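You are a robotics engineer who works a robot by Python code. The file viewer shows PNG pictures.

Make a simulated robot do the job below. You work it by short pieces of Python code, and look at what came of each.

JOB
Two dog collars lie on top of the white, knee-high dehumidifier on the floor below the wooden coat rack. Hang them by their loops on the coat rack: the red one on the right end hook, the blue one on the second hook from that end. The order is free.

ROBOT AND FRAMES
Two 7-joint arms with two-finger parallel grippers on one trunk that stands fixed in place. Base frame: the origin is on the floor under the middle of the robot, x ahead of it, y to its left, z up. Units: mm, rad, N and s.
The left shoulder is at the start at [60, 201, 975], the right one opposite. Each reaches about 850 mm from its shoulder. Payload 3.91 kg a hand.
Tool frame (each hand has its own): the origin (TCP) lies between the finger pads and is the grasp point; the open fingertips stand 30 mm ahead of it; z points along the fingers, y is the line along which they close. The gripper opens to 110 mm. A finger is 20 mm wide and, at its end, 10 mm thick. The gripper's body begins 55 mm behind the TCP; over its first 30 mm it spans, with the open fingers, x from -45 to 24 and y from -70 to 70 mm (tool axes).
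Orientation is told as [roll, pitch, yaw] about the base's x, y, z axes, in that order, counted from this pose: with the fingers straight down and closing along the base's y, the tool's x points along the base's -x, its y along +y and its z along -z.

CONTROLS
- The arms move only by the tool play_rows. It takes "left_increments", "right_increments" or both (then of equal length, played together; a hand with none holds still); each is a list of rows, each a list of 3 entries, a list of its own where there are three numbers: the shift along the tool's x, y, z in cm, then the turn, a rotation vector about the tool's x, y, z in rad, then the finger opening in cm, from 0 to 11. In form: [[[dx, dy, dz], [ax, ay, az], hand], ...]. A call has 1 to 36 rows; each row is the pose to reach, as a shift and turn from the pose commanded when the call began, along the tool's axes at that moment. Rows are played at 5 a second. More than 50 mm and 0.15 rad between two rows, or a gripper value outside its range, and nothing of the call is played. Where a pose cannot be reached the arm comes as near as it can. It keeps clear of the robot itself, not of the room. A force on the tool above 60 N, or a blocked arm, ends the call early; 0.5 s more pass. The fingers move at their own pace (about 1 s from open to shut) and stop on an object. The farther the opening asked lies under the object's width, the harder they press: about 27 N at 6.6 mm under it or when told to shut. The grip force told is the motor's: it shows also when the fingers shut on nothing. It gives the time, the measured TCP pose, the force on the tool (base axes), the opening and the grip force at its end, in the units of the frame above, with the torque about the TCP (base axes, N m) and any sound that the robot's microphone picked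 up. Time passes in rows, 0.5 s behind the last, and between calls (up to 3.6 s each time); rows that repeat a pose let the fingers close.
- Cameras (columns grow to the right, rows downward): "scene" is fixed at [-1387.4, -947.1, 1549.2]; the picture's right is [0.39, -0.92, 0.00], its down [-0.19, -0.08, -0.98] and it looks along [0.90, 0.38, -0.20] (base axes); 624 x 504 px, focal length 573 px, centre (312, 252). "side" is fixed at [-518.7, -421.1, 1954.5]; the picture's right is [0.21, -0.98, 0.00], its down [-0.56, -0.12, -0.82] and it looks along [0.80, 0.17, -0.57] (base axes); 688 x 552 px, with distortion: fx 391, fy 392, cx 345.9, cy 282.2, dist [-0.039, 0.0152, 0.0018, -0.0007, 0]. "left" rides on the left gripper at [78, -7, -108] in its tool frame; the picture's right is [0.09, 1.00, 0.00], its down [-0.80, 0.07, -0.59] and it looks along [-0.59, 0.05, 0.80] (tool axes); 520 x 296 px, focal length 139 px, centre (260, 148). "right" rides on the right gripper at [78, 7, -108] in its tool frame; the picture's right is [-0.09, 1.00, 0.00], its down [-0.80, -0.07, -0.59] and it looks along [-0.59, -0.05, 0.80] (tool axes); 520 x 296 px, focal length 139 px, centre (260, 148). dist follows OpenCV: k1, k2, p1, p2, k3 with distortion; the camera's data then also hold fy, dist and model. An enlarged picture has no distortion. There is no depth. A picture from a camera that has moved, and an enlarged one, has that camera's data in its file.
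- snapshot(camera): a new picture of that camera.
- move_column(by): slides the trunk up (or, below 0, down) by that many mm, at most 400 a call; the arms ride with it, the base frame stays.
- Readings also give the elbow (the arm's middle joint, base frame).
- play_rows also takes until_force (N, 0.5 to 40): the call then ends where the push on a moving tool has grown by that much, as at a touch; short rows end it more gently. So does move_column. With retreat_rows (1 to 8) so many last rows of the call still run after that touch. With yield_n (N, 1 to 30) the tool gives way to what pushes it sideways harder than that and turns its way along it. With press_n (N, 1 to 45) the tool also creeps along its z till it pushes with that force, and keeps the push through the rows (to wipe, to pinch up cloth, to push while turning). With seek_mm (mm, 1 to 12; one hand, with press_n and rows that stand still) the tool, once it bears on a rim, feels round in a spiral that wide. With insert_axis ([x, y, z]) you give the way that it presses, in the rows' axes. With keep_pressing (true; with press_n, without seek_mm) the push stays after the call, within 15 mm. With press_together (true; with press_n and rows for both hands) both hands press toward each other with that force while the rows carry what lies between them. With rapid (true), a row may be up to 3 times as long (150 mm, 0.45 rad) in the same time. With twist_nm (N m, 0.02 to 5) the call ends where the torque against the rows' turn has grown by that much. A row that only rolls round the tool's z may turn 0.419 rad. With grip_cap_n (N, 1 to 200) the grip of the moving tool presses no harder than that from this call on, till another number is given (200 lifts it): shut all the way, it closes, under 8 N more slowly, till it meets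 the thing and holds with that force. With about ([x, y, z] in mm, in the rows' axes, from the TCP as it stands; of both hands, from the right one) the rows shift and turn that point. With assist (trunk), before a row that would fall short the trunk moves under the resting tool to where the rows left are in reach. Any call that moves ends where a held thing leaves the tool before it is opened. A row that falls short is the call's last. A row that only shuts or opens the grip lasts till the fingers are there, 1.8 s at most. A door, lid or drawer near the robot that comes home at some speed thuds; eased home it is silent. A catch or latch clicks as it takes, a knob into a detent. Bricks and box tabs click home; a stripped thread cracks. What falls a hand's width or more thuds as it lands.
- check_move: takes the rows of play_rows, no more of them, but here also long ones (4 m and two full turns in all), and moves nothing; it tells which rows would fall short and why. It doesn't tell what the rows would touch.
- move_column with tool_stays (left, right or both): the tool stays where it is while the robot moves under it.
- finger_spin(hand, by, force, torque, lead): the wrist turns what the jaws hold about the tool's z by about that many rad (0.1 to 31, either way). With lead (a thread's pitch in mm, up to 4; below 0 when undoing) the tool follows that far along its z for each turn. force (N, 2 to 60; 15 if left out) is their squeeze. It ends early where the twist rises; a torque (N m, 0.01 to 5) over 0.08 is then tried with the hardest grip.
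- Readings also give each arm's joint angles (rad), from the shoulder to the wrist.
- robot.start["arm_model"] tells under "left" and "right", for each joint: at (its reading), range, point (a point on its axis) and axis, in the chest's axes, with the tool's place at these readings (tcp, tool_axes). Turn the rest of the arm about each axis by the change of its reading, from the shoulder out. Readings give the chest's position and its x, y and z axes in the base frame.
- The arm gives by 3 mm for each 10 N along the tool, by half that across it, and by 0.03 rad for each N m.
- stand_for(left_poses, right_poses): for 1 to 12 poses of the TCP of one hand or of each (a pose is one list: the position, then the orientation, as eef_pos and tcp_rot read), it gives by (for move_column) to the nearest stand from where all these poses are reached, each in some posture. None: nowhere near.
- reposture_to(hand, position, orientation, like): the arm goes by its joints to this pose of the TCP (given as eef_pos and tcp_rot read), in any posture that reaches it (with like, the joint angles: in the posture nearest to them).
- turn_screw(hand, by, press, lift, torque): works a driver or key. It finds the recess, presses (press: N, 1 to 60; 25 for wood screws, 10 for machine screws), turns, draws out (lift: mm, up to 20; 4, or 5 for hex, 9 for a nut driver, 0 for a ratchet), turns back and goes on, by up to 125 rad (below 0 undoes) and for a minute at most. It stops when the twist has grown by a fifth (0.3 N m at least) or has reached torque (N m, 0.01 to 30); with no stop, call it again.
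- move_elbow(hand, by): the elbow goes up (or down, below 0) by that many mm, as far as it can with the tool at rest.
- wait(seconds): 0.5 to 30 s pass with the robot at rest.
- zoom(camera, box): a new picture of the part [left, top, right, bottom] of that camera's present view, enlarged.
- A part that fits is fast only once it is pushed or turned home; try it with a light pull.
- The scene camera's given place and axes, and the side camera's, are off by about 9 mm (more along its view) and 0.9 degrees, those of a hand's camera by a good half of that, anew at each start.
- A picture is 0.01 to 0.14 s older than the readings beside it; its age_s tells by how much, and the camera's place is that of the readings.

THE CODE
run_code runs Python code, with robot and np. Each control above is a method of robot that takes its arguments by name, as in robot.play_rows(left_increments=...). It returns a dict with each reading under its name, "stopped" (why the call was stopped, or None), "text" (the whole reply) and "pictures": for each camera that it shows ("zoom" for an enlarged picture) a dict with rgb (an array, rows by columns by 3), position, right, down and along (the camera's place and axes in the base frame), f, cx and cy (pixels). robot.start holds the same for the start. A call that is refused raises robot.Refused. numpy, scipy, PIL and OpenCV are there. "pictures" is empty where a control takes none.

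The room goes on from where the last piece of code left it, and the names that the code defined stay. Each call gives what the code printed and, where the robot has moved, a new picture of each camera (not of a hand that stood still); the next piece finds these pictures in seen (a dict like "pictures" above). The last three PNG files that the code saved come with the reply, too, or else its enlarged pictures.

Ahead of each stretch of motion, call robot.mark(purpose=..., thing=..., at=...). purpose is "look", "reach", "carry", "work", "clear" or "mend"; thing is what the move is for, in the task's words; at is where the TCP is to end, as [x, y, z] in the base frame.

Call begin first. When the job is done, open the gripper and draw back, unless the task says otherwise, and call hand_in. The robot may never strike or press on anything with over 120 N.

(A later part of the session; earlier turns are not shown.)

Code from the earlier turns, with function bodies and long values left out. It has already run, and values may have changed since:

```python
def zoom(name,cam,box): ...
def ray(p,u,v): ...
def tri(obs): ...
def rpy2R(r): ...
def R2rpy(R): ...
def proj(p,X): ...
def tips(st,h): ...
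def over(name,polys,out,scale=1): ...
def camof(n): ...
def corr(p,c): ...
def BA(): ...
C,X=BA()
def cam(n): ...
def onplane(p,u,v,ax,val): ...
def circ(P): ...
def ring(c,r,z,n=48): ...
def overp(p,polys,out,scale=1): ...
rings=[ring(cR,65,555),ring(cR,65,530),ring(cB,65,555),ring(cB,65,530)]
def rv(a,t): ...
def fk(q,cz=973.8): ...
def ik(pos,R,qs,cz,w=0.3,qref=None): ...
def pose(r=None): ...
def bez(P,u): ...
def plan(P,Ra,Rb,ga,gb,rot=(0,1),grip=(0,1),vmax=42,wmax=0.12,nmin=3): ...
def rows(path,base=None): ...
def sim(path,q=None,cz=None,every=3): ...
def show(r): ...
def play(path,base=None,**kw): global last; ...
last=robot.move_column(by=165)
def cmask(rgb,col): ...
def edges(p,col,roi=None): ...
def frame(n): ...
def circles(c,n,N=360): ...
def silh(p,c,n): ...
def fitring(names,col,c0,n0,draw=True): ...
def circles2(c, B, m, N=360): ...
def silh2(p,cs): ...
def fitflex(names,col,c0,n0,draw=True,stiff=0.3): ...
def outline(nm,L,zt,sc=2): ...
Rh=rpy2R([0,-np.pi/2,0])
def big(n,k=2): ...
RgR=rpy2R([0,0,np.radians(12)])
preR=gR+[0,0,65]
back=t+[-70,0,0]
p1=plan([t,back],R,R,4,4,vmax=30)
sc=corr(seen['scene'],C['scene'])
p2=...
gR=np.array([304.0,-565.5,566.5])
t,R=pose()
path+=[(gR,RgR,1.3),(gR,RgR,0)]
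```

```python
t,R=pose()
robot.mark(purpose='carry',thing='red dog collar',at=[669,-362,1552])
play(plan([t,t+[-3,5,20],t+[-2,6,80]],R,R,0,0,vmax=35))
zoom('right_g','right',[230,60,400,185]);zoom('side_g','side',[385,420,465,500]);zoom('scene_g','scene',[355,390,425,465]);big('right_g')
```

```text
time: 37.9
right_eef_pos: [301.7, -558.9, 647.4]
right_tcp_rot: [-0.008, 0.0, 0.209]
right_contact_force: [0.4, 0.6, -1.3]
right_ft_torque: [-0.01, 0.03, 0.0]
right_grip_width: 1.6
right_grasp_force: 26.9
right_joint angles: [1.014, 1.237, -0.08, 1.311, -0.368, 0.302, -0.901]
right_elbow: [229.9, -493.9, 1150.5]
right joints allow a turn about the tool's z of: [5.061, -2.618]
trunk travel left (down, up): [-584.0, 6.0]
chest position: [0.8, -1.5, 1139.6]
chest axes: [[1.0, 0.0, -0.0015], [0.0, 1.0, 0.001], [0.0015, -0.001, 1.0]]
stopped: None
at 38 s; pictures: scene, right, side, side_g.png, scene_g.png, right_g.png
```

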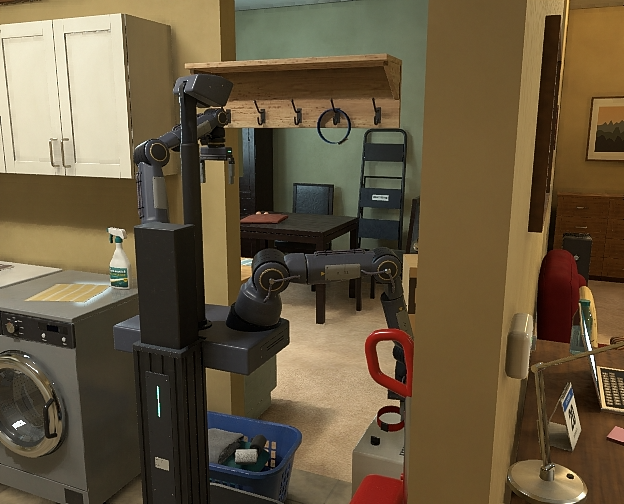

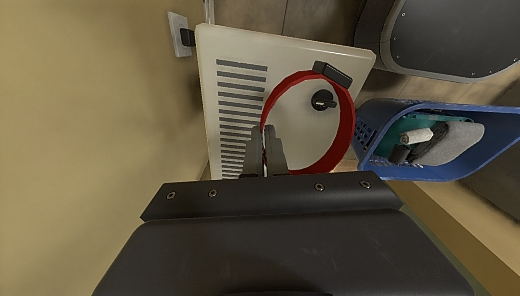

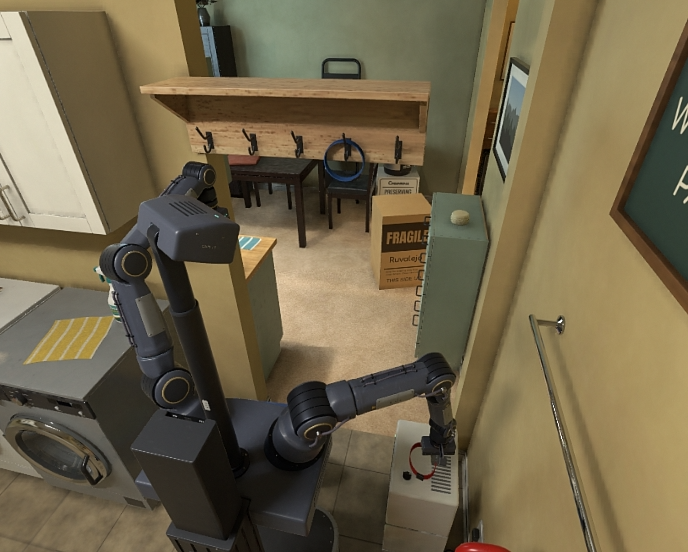

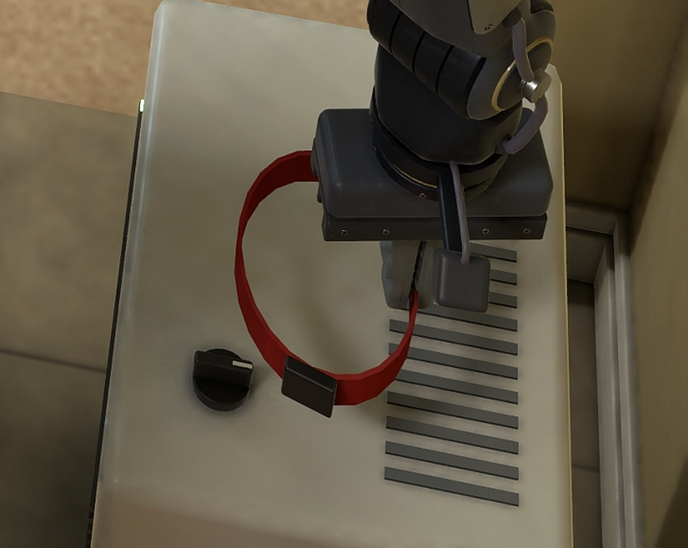

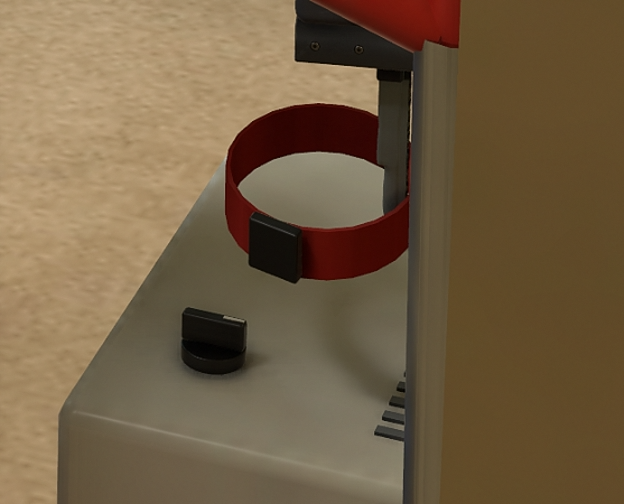

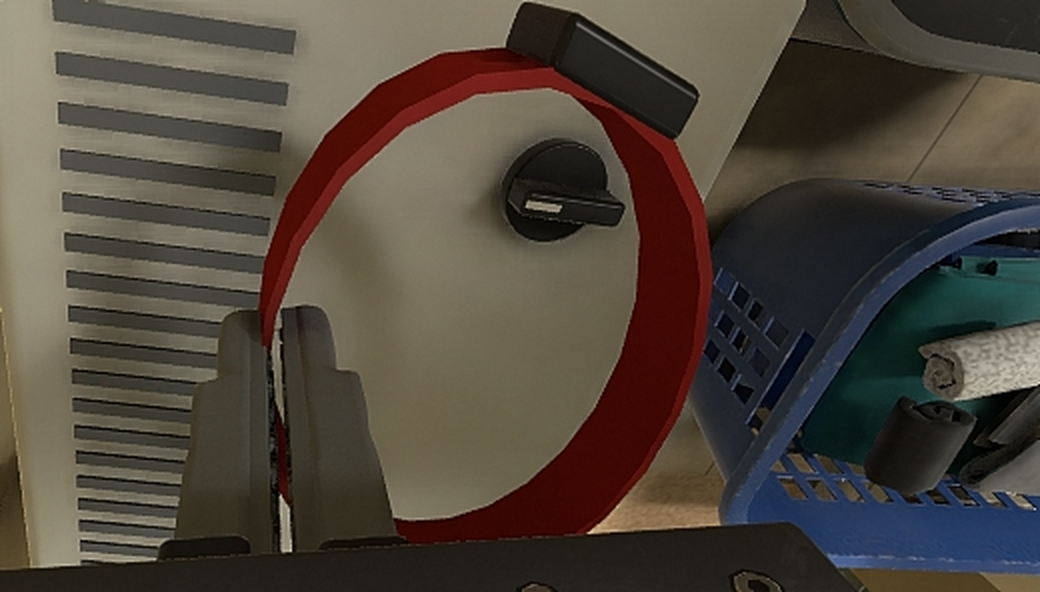

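```python
t,R=pose();preH=np.array([572,-361,1600.])
path=plan([t,t+[110,10,130],[760,-450,1100],[620,-375,1430],preH],R,Rh,0,0,rot=(0.12,1.0))
print(len(path));sim(path,every=3)
print('front-most loop point above z 1530:',max((p_+Q@[-72,40,38])[0] for p_,Q,_ in path if (p_+Q@[-72,40,38])[2]>1530))
chk=robot.check_move(right_increments=rows(path))['text'];print(chk)
if 'every row' in chk and max((p_+Q@[-72,40,38])[0] for p_,Q,_ in path if (p_+Q@[-72,40,38])[2]>1530)<652:
    play(path)
    zoom('right_h','right',[210,55,430,190]);zoom('side_h','side',[345,110,445,200]);zoom('scene_h','scene',[315,75,415,155]);big('right_h')
```

```text
29
0 [ 307. -558.  654.] [ 1.    1.23 -0.08  1.31 -0.37  0.32 -0.9 ] 0.0 elb [ 231. -493. 1154.] d 516.0
3 [ 369. -548.  723.] [ 0.86  1.09 -0.09  1.35 -0.34  0.45 -0.81] 0.0 elb [ 257. -468. 1209.] d 508.0
6 [ 446. -527.  818.] [ 0.7   0.93 -0.07  1.34 -0.3   0.62 -0.72] 0.0 elb [ 267. -436. 1269.] d 511.0
9 [ 514. -503.  919.] [ 0.63  0.77  0.01  1.34 -0.24  0.67 -0.69] 0.0 elb [ 250. -415. 1321.] d 510.0
12 [ 569. -476. 1027.] [ 0.61  0.6   0.13  1.36 -0.14  0.62 -0.67] 0.0 elb [ 217. -399. 1364.] d 506.0
15 [ 608. -448. 1142.] [ 0.62  0.45  0.26  1.39 -0.02  0.5  -0.69] 0.0 elb [ 180. -386. 1397.] d 500.0
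18 [ 626. -421. 1261.] [ 0.65  0.32  0.41  1.4   0.12  0.35 -0.72] 0.0 elb [ 145. -372. 1419.] d 497.0
21 [ 623. -395. 1383.] [ 0.65  0.21  0.52  1.37  0.22  0.26 -0.71] 0.0 elb [ 115. -354. 1437.] d 504.0
24 [ 600. -373. 1503.] [ 0.5   0.11  0.46  1.23  0.09  0.29 -0.49] 0.0 elb [  93. -334. 1449.] d 531.0
27 [ 574. -362. 1592.] [ 0.34  0.1   0.43  1.   -0.18  0.48 -0.24] 0.0 elb [  93. -328. 1452.] d 571.0
28 [ 572. -361. 1600.] [ 0.33  0.11  0.43  0.97 -0.2   0.51 -0.22] 0.0 elb [  95. -328. 1452.] d 576.0
front-most loop point above z 1530: 653.955028843844
every row is in reach
at 38 s; pictures: scene, side
```

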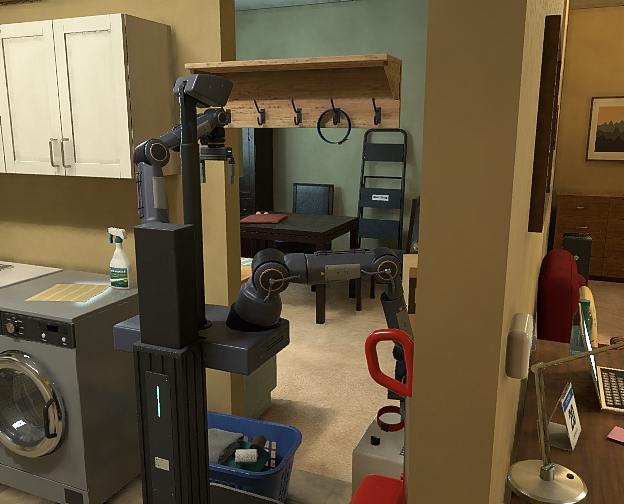

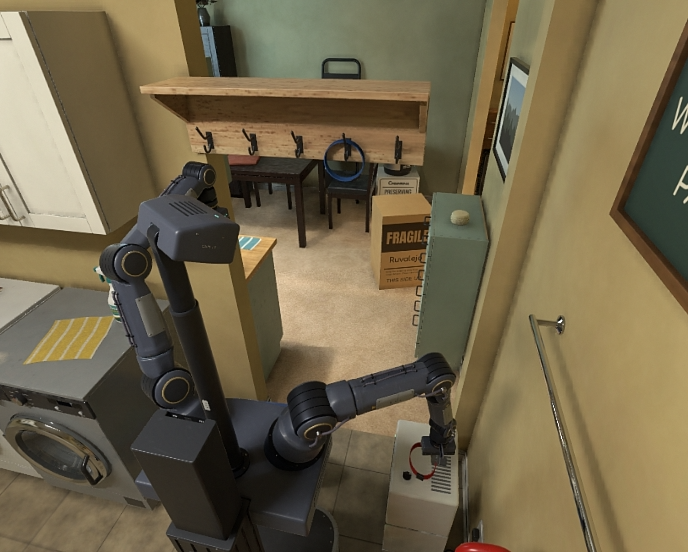

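```python
preH=np.array([570,-361,1600.])
path=plan([t,t+[110,10,130],[760,-450,1100],[590,-375,1420],preH],R,Rh,0,0,rot=(0.12,1.0))
fm=max((p_+Q@[-72,40,38])[0] for p_,Q,_ in path if (p_+Q@[-72,40,38])[2]>1530);print(len(path),fm)
chk=robot.check_move(right_increments=rows(path))['text'];print(chk)
if 'every row' in chk and fm<645:
    play(path)
    zoom('right_h','right',[210,55,430,190]);zoom('side_h','side',[345,110,445,200]);zoom('scene_h','scene',[315,75,415,155]);big('right_h')
```

```text
29 629.8630481773919
every row is in reach
time: 44.8
right_eef_pos: [573.7, -360.5, 1601.8]
right_tcp_rot: [0.764, -1.563, -0.761]
right_contact_force: [0.2, 0.0, -0.3]
right_ft_torque: [-0.03, 0.01, 0.0]
right_grip_width: 1.5
right_grasp_force: 27.0
right_joint angles: [0.323, 0.11, 0.424, 0.955, -0.197, 0.525, -0.218]
right_elbow: [97.2, -327.6, 1450.7]
right joints allow a turn about the tool's z of: [3.316, -3.142]
trunk travel left (down, up): [-584.0, 6.0]
chest position: [1.6, -1.0, 1139.4]
chest axes: [[1.0, 0.0, -0.0015], [0.0, 1.0, 0.0004], [0.0015, -0.0004, 1.0]]
stopped: None
at 45 s; pictures: scene, right, side, side_h.png, scene_h.png, right_h.png
```

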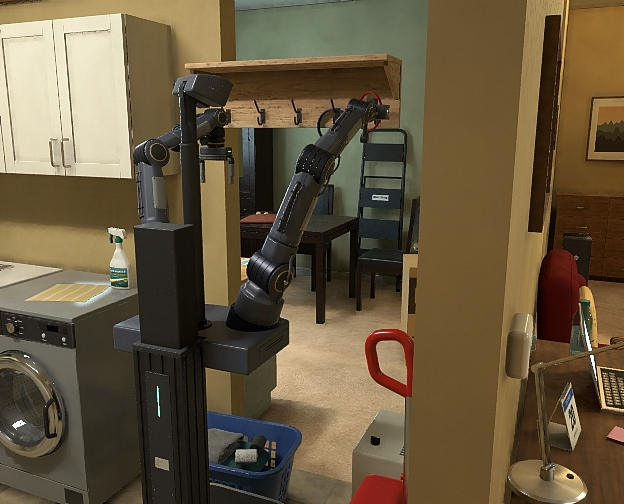

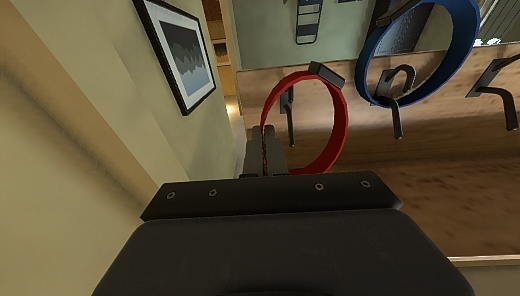

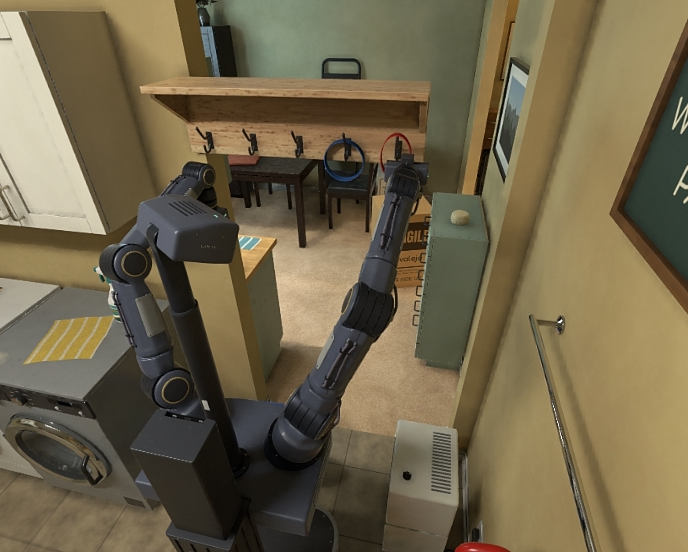

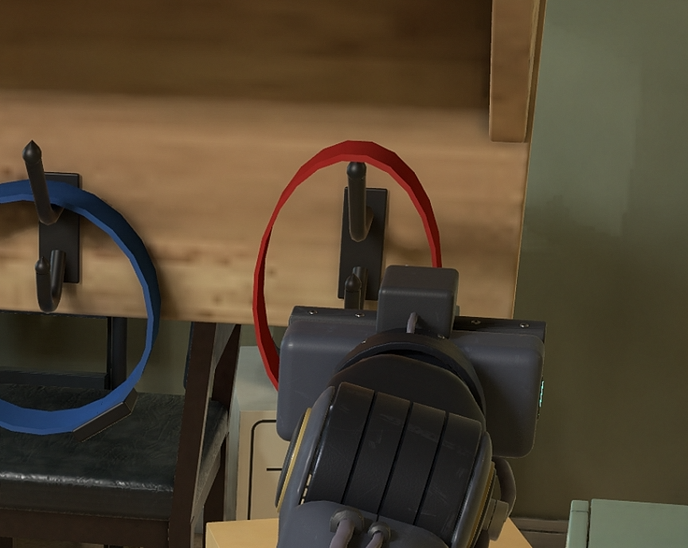

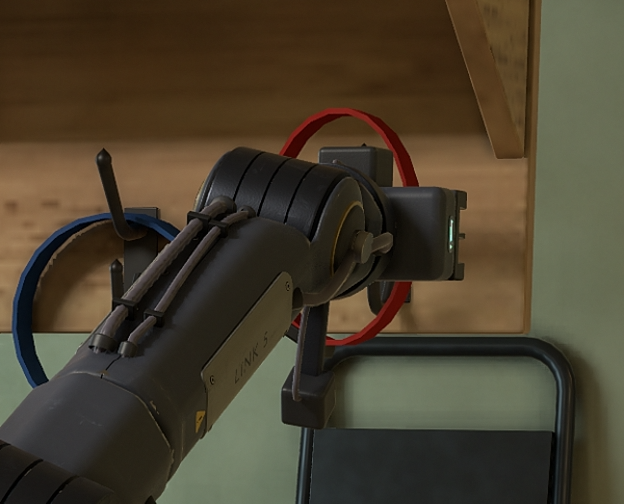

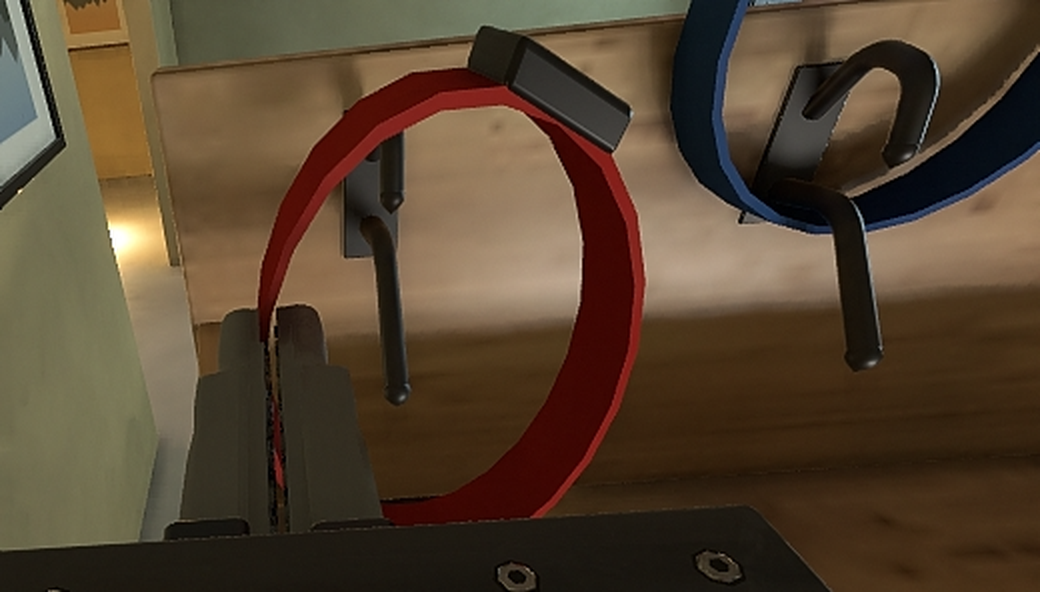

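```python
t,R=pose()
print('inner near',outline('right_h',[(299,243),(338,181),(386,138),(444,111),(505,105),(560,124),(602,165),(626,222),(634,287),(627,354),(608,416)],12.3).tolist())
print('inner far',outline('right_h',[(573,190),(583,250),(581,315),(567,378),(540,430),(495,472),(445,494),(400,499)],37.3).tolist())
print('side inner near',outline('side_h',[(277,220),(296,188),(320,168),(345,160),(368,164),(392,178),(415,210),(429,250)],12.3,1).tolist())
print('scene outer near',outline('scene_h',[(280,152),(300,125),(325,109),(345,108),(370,120),(390,150),(303,335),(322,344),(345,343),(368,326)],12.3,1).tolist())
for nm,o in {'tip1':[(cam('right_h'),397/2,403/2),(cam('side_hook'),494,176),(cam('scene_hook'),404.5,195)],
 'low1':[(cam('right_h'),392/2,211/2),(cam('side_hook'),490.5,307),(cam('scene_hook'),414.5,321)],
 'pl1tr':[(cam('right_h'),345/2,257/2),(cam('side_hook'),528,211),(cam('scene_hook'),458,262)]}.items(): print(nm,*tri(o))
end=np.array([669.5,-362,1551.5])
path=plan([t,[605,-361,1599],[652,-361,1601],[672,-361,1606],[670.5,-362,1593],end],R,Rh,0,0,vmax=11)
sim(path);print(robot.check_move(right_increments=rows(path))['text'])
```

```text
inner near [[33.1, 5.6], [44.5, 13.5], [51.4, 22.2], [55.0, 32.2], [55.0, 42.9], [51.0, 53.2], [43.2, 62.4], [31.7, 69.8], [17.4, 75.2], [0.7, 78.2], [-16.8, 78.3]]
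inner far [[30.5, 70.2], [15.6, 75.8], [-2.5, 79.4], [-22.3, 79.9], [-40.6, 75.8], [-56.4, 64.8], [-64.7, 50.0], [-65.6, 35.6]]
side inner near [[-39.1, 70.3], [-53.9, 62.4], [-63.4, 51.9], [-67.5, 40.8], [-66.3, 30.2], [-60.7, 18.8], [-47.1, 7.2], [-29.4, -0.8]]
scene outer near [[-47.4, 70.4], [-61.8, 59.1], [-70.3, 44.8], [-70.6, 33.2], [-64.0, 18.5], [-47.7, 6.5], [52.8, 54.0], [57.7, 42.6], [57.0, 29.1], [47.6, 15.9]]
tip1 [ 647.7 -319.9 1655.5] [0.3, 0.3, 0.5]
low1 [ 670.5 -320.  1593. ] [0.5, 0.4, 0.2]
pl1tr [ 711.6 -330.7 1624.4] [0.4, 0.4, 0.1]
0 [ 576. -361. 1602.] [ 0.31  0.13  0.42  0.94 -0.22  0.53 -0.21] 0.0 elb [ 101. -329. 1450.] d 580.0
3 [ 599. -361. 1601.] [ 0.26  0.21  0.41  0.85 -0.28  0.54 -0.19] 0.0 elb [ 127. -332. 1445.] d 592.0
6 [ 631. -361. 1601.] [ 0.19  0.32  0.4   0.7  -0.34  0.58 -0.18] 0.0 elb [ 165. -331. 1434.] d 610.0
9 [ 662. -361. 1596.] [ 0.14  0.44  0.39  0.55 -0.37  0.61 -0.2 ] 0.0 elb [ 202. -325. 1421.] d 626.0
12 [ 670. -362. 1567.] [ 0.2   0.4   0.39  0.71 -0.35  0.49 -0.2 ] 0.0 elb [ 190. -333. 1423.] d 610.0
15 [ 670. -362. 1552.] [ 0.24  0.38  0.4   0.8  -0.33  0.43 -0.19] 0.0 elb [ 180. -337. 1425.] d 599.0
every row is in reach
at 45 s; pictures: scene, side
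```

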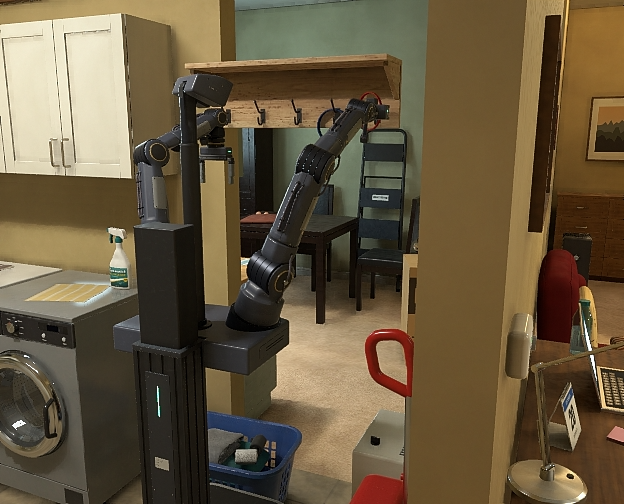

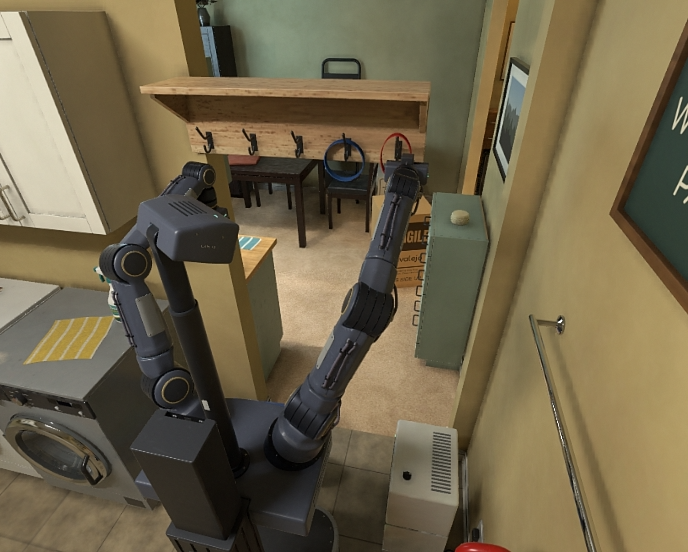

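```python
end=np.array([668.5,-361.5,1551.5])
path=plan([t,[605,-359.5,1600],[652,-359.5,1603],[672,-360,1610],[670,-361,1595],end],R,Rh,0,0,vmax=11)
robot.mark(purpose='carry',thing='red dog collar',at=end.tolist())
play(path,until_force=6)
zoom('right_i','right',[210,55,430,190]);zoom('side_i','side',[355,120,440,195]);zoom('scene_i','scene',[325,85,415,157]);big('right_i')
```

```text
time: 51.2
right_eef_pos: [666.0, -362.2, 1554.3]
right_tcp_rot: [2.446, -1.564, -2.442]
right_contact_force: [0.6, 0.8, -0.2]
right_ft_torque: [-0.03, 0.05, -0.02]
right_grip_width: 1.5
right_grasp_force: 27.3
right_joint angles: [0.246, 0.358, 0.4, 0.81, -0.309, 0.424, -0.201]
right_elbow: [174.8, -335.7, 1429.6]
right joints allow a turn about the tool's z of: [3.665, -3.142]
trunk travel left (down, up): [-584.0, 6.0]
chest position: [2.0, -0.9, 1139.4]
chest axes: [[1.0, -0.0001, -0.0018], [0.0001, 1.0, 0.0003], [0.0018, -0.0003, 1.0]]
stopped in row 16 (right hand): the force on the tool changed by as much as was asked; the commanded pose now lies on the row's line, as far along as the tool got
stopped: stopped in row 16 (right hand): the force on the tool changed by as much as was asked; the commanded pose now lies on the row's line, as far along as the tool got
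at 51 s; pictures: scene, right, side, side_i.png, scene_i.png, right_i.png
```

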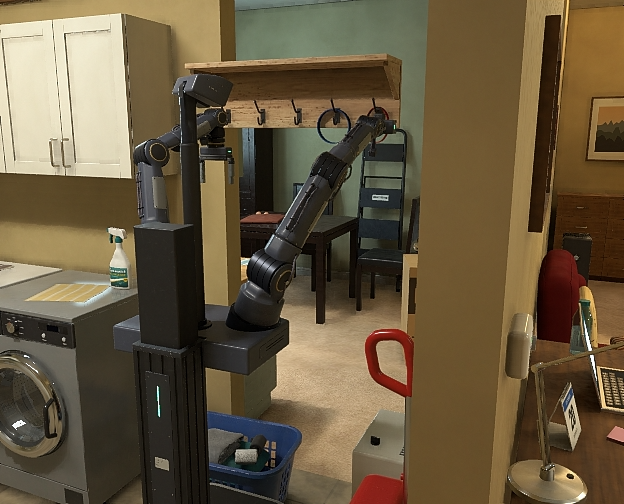

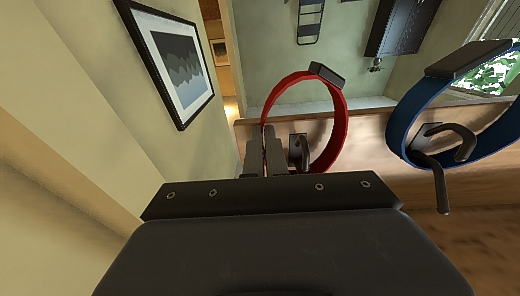

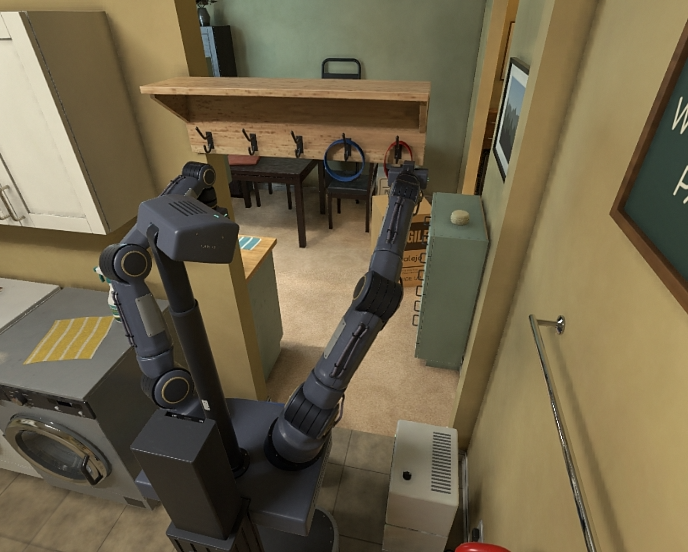

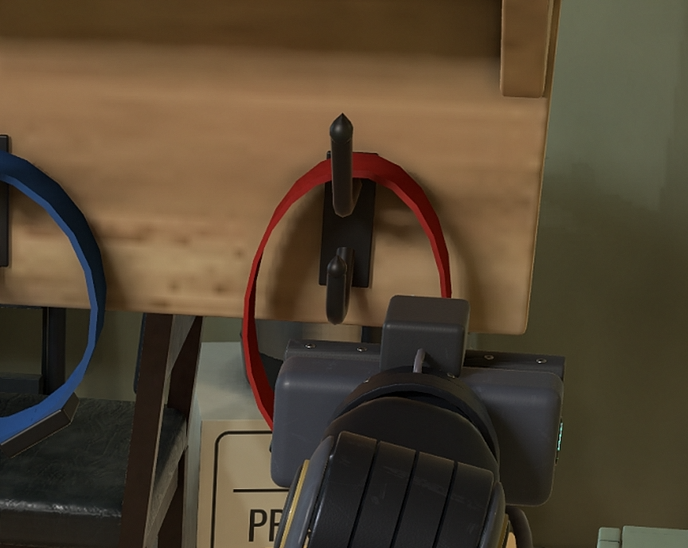

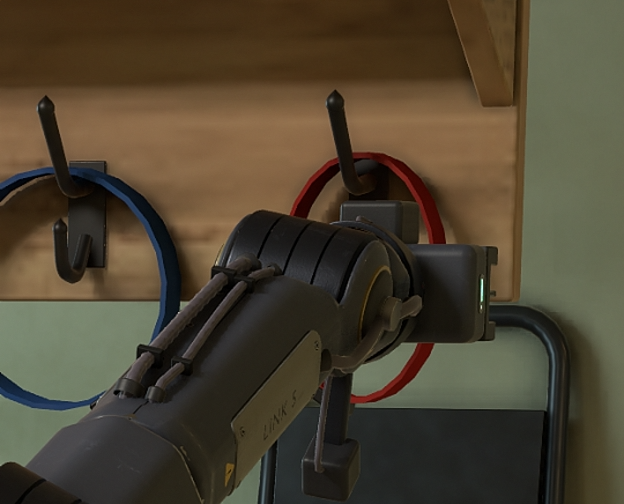

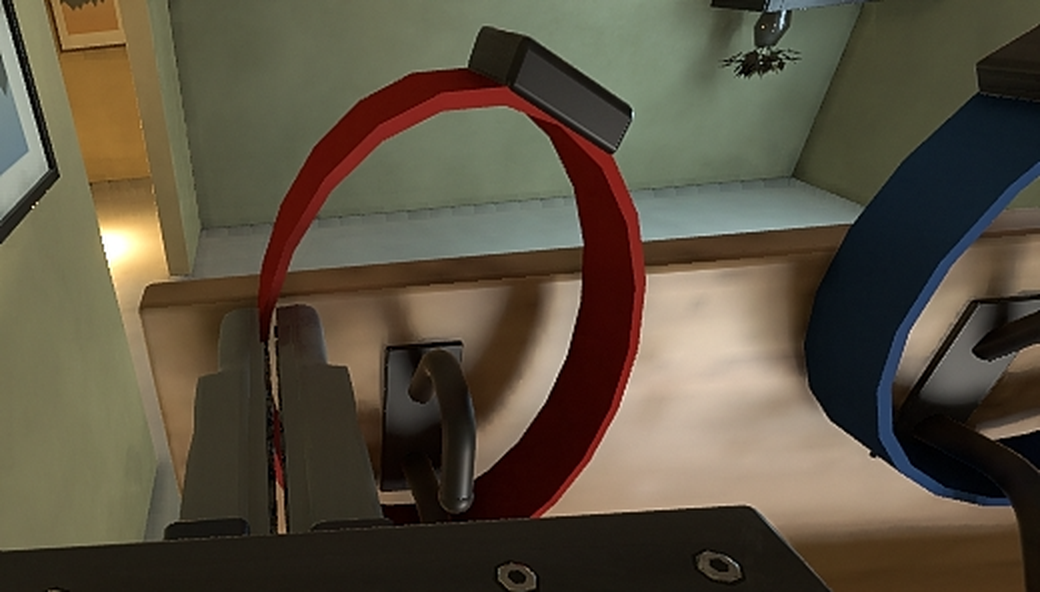

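```python
t,R=pose()
robot.mark(purpose='clear',thing='red dog collar',at=[540,-368,1500])
play([(t+[2,0,-1],R,1.5),(t+[2,-4,-2],R,3.0),(t+[2,-7,-3],R,4.2)])
zoom('right_i','right',[210,55,430,190]);zoom('side_i','side',[355,120,440,195]);zoom('scene_i','scene',[325,85,415,157]);big('right_i')
```

```text
time: 52.2
right_eef_pos: [668.4, -370.6, 1551.7]
right_tcp_rot: [-2.544, -1.564, 2.545]
right_contact_force: [0.0, -0.4, 0.4]
right_ft_torque: [-0.01, -0.02, -0.04]
right_grip_width: 41.5
right_grasp_force: 0.1
right_joint angles: [0.272, 0.367, 0.422, 0.801, -0.29, 0.426, -0.237]
right_elbow: [174.5, -340.9, 1426.6]
right joints allow a turn about the tool's z of: [3.665, -3.142]
trunk travel left (down, up): [-584.0, 6.0]
chest position: [1.9, -1.0, 1139.4]
chest axes: [[1.0, 0.0, -0.0018], [0.0, 1.0, 0.0004], [0.0018, -0.0004, 1.0]]
stopped: None
at 52 s; pictures: scene, right, side, side_i.png, scene_i.png, right_i.png
```

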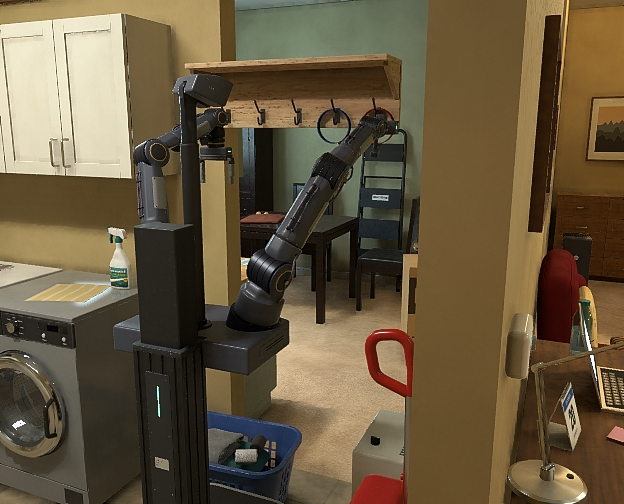

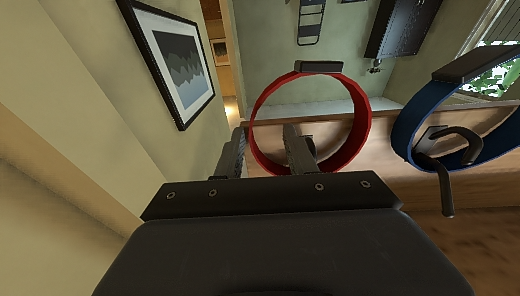

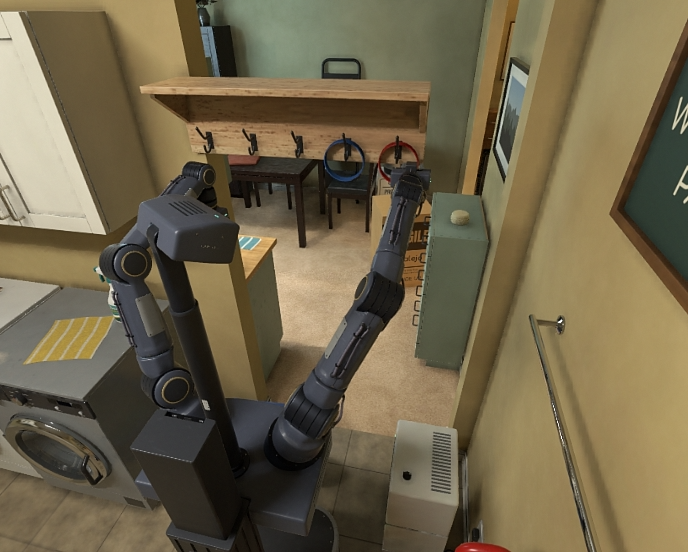

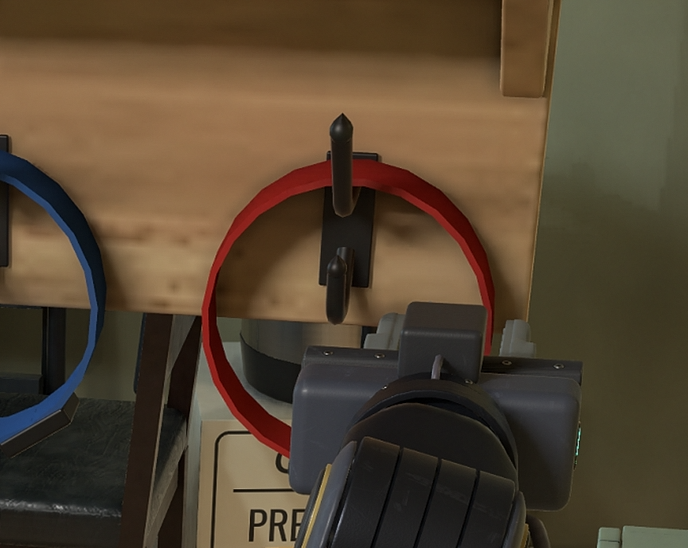

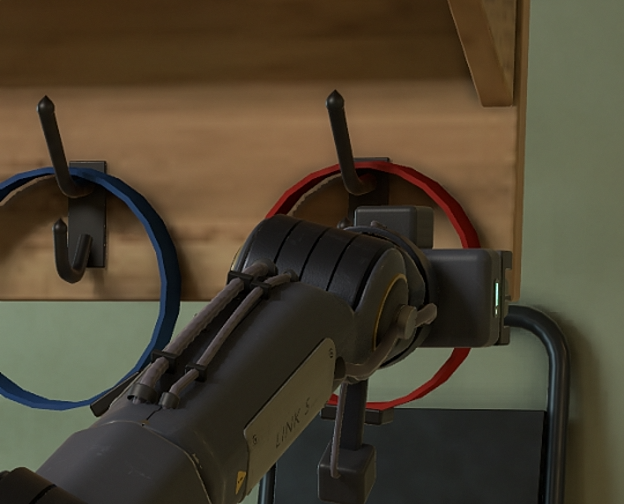

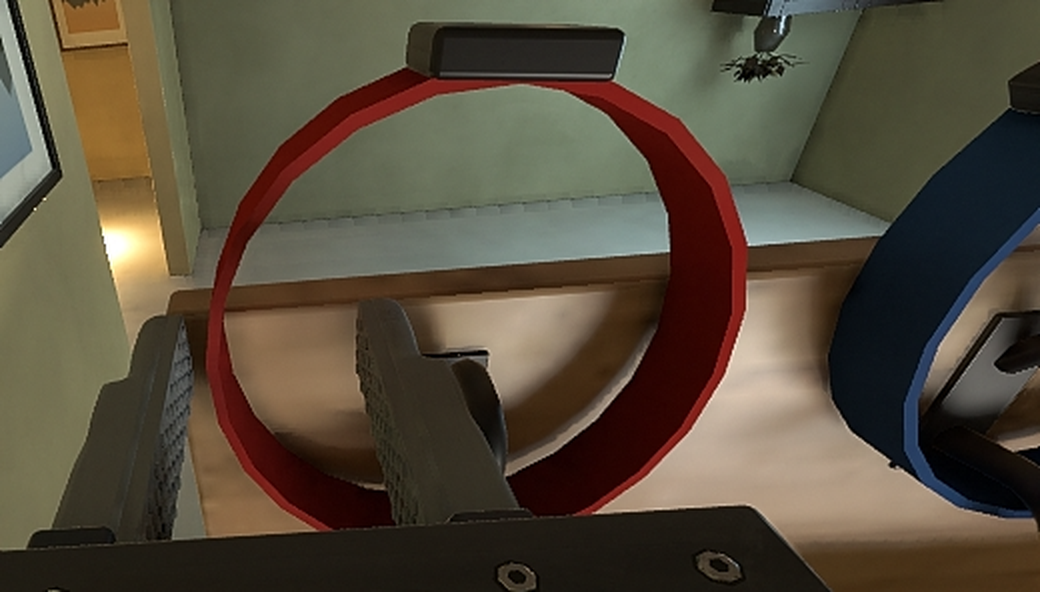

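```python
t,R=pose();fin=np.array([560,-368,1480.])
path=plan([t,t+[-70,0,0],t+[-100,0,-10],fin],R,rpy2R([0,-1.1,0]),4.2,11,rot=(0.33,1),grip=(0.45,1),vmax=25)
sim(path,every=1)
chk=robot.check_move(right_increments=rows(path))['text'];print(chk)
if 'every row' in chk:
    robot.mark(purpose='clear',thing='red dog collar',at=fin.tolist())
    play(path)
    zoom('side_e','side',[310,115,440,205]);zoom('right_e','right',[220,90,420,190]);big('right_e');zoom('side_d','side',[375,405,475,505])
```

```text
0 [ 664. -371. 1552.] [ 0.28  0.36  0.43  0.82 -0.28  0.42 -0.24] 0.0 elb [ 174. -341. 1426.] d 597.0
1 [ 652. -371. 1551.] [ 0.31  0.32  0.44  0.88 -0.26  0.4  -0.25] 0.0 elb [ 160. -342. 1430.] d 589.0
2 [ 633. -371. 1550.] [ 0.36  0.25  0.46  0.96 -0.22  0.38 -0.26] 0.0 elb [ 139. -342. 1437.] d 576.0
3 [ 609. -370. 1546.] [ 0.43  0.17  0.48  1.06 -0.14  0.37 -0.3 ] 0.0 elb [ 112. -338. 1445.] d 560.0
4 [ 589. -370. 1538.] [ 0.43  0.12  0.46  1.07 -0.16  0.5  -0.26] 0.0 elb [  97. -332. 1449.] d 558.0
5 [ 577. -370. 1526.] [ 0.41  0.11  0.45  1.05 -0.21  0.65 -0.21] 0.0 elb [  93. -330. 1450.] d 563.0
6 [ 568. -369. 1512.] [ 0.39  0.11  0.44  1.01 -0.26  0.79 -0.18] 0.0 elb [  95. -330. 1450.] d 568.0
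7 [ 563. -369. 1496.] [ 0.38  0.12  0.44  1.   -0.29  0.89 -0.16] 0.0 elb [  98. -331. 1450.] d 570.0
8 [ 561. -368. 1485.] [ 0.38  0.11  0.44  1.03 -0.28  0.9  -0.16] 0.0 elb [  95. -330. 1450.] d 566.0
9 [ 560. -368. 1480.] [ 0.39  0.11  0.43  1.05 -0.28  0.88 -0.16] 0.0 elb [  93. -329. 1451.] d 562.0
every row is in reach
time: 54.7
right_eef_pos: [559.9, -367.4, 1479.7]
right_tcp_rot: [0.0, -1.097, 0.0]
right_contact_force: [-0.1, 0.3, 0.4]
right_ft_torque: [-0.03, 0.05, -0.01]
right_grip_width: 109.3
right_grasp_force: 0.2
right_joint angles: [0.372, 0.096, 0.407, 1.059, -0.265, 0.881, -0.164]
right_elbow: [90.1, -329.0, 1450.4]
right joints allow a turn about the tool's z of: [3.142, -2.793]
trunk travel left (down, up): [-584.0, 6.0]
chest position: [1.6, -1.0, 1139.4]
chest axes: [[1.0, 0.0, -0.0015], [0.0, 1.0, 0.0004], [0.0015, -0.0004, 1.0]]
stopped: None
at 55 s; pictures: scene, right, side, side_e.png, right_e.png, side_d.png
```

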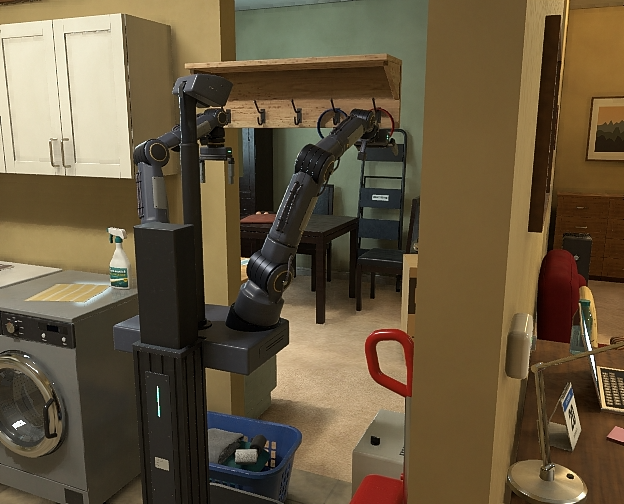

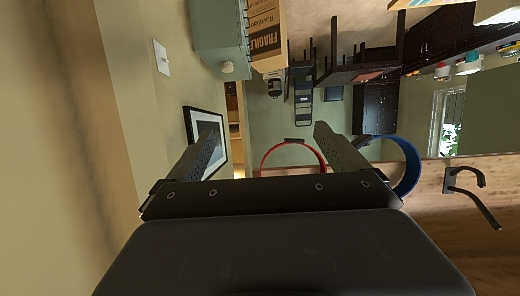

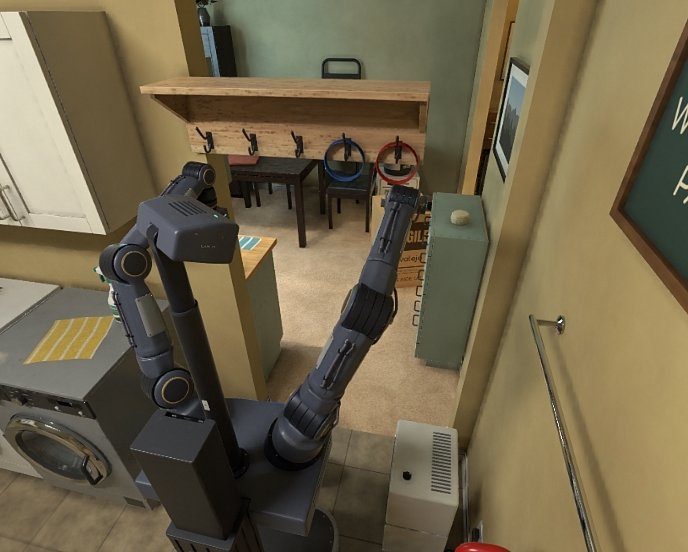

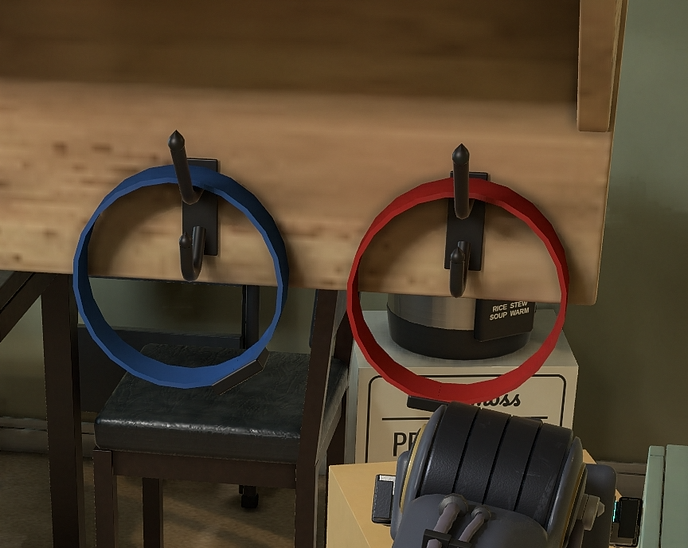

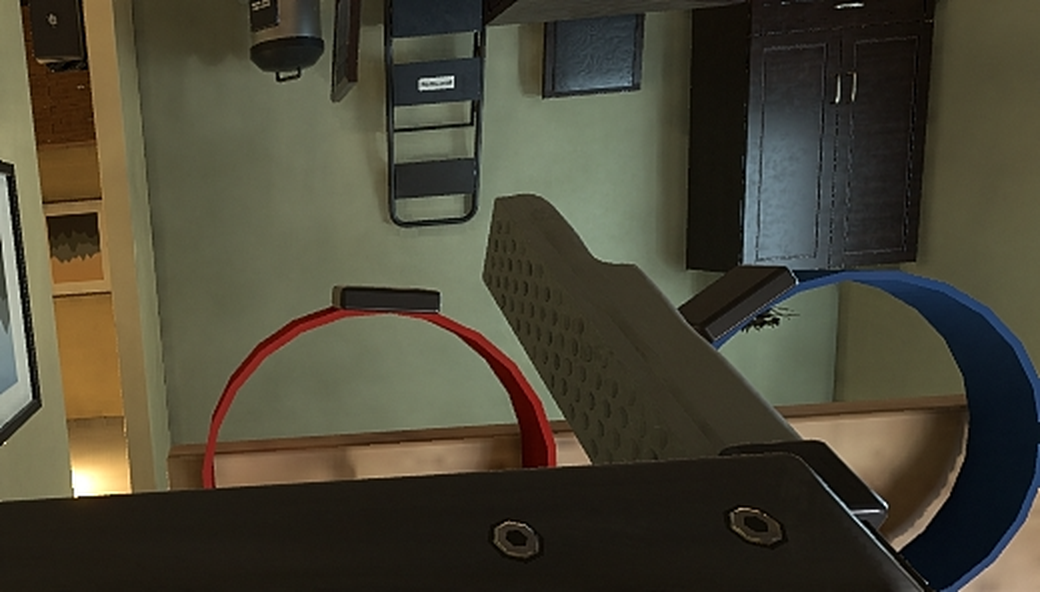

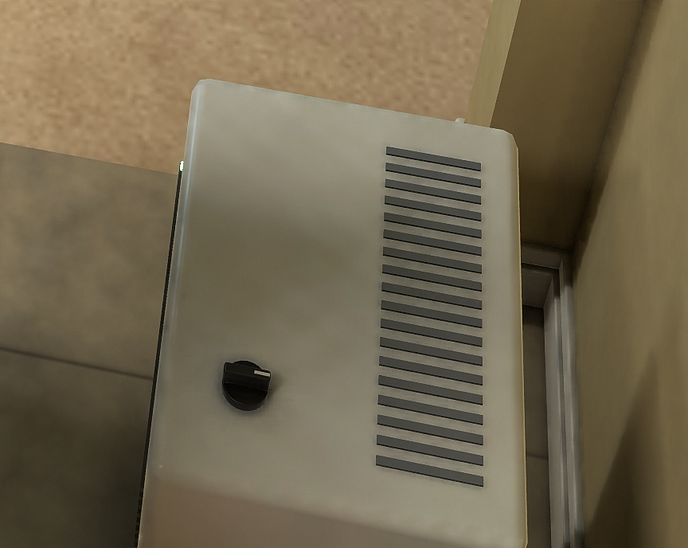

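Request:
hand_in()

```text
Handed in.
```

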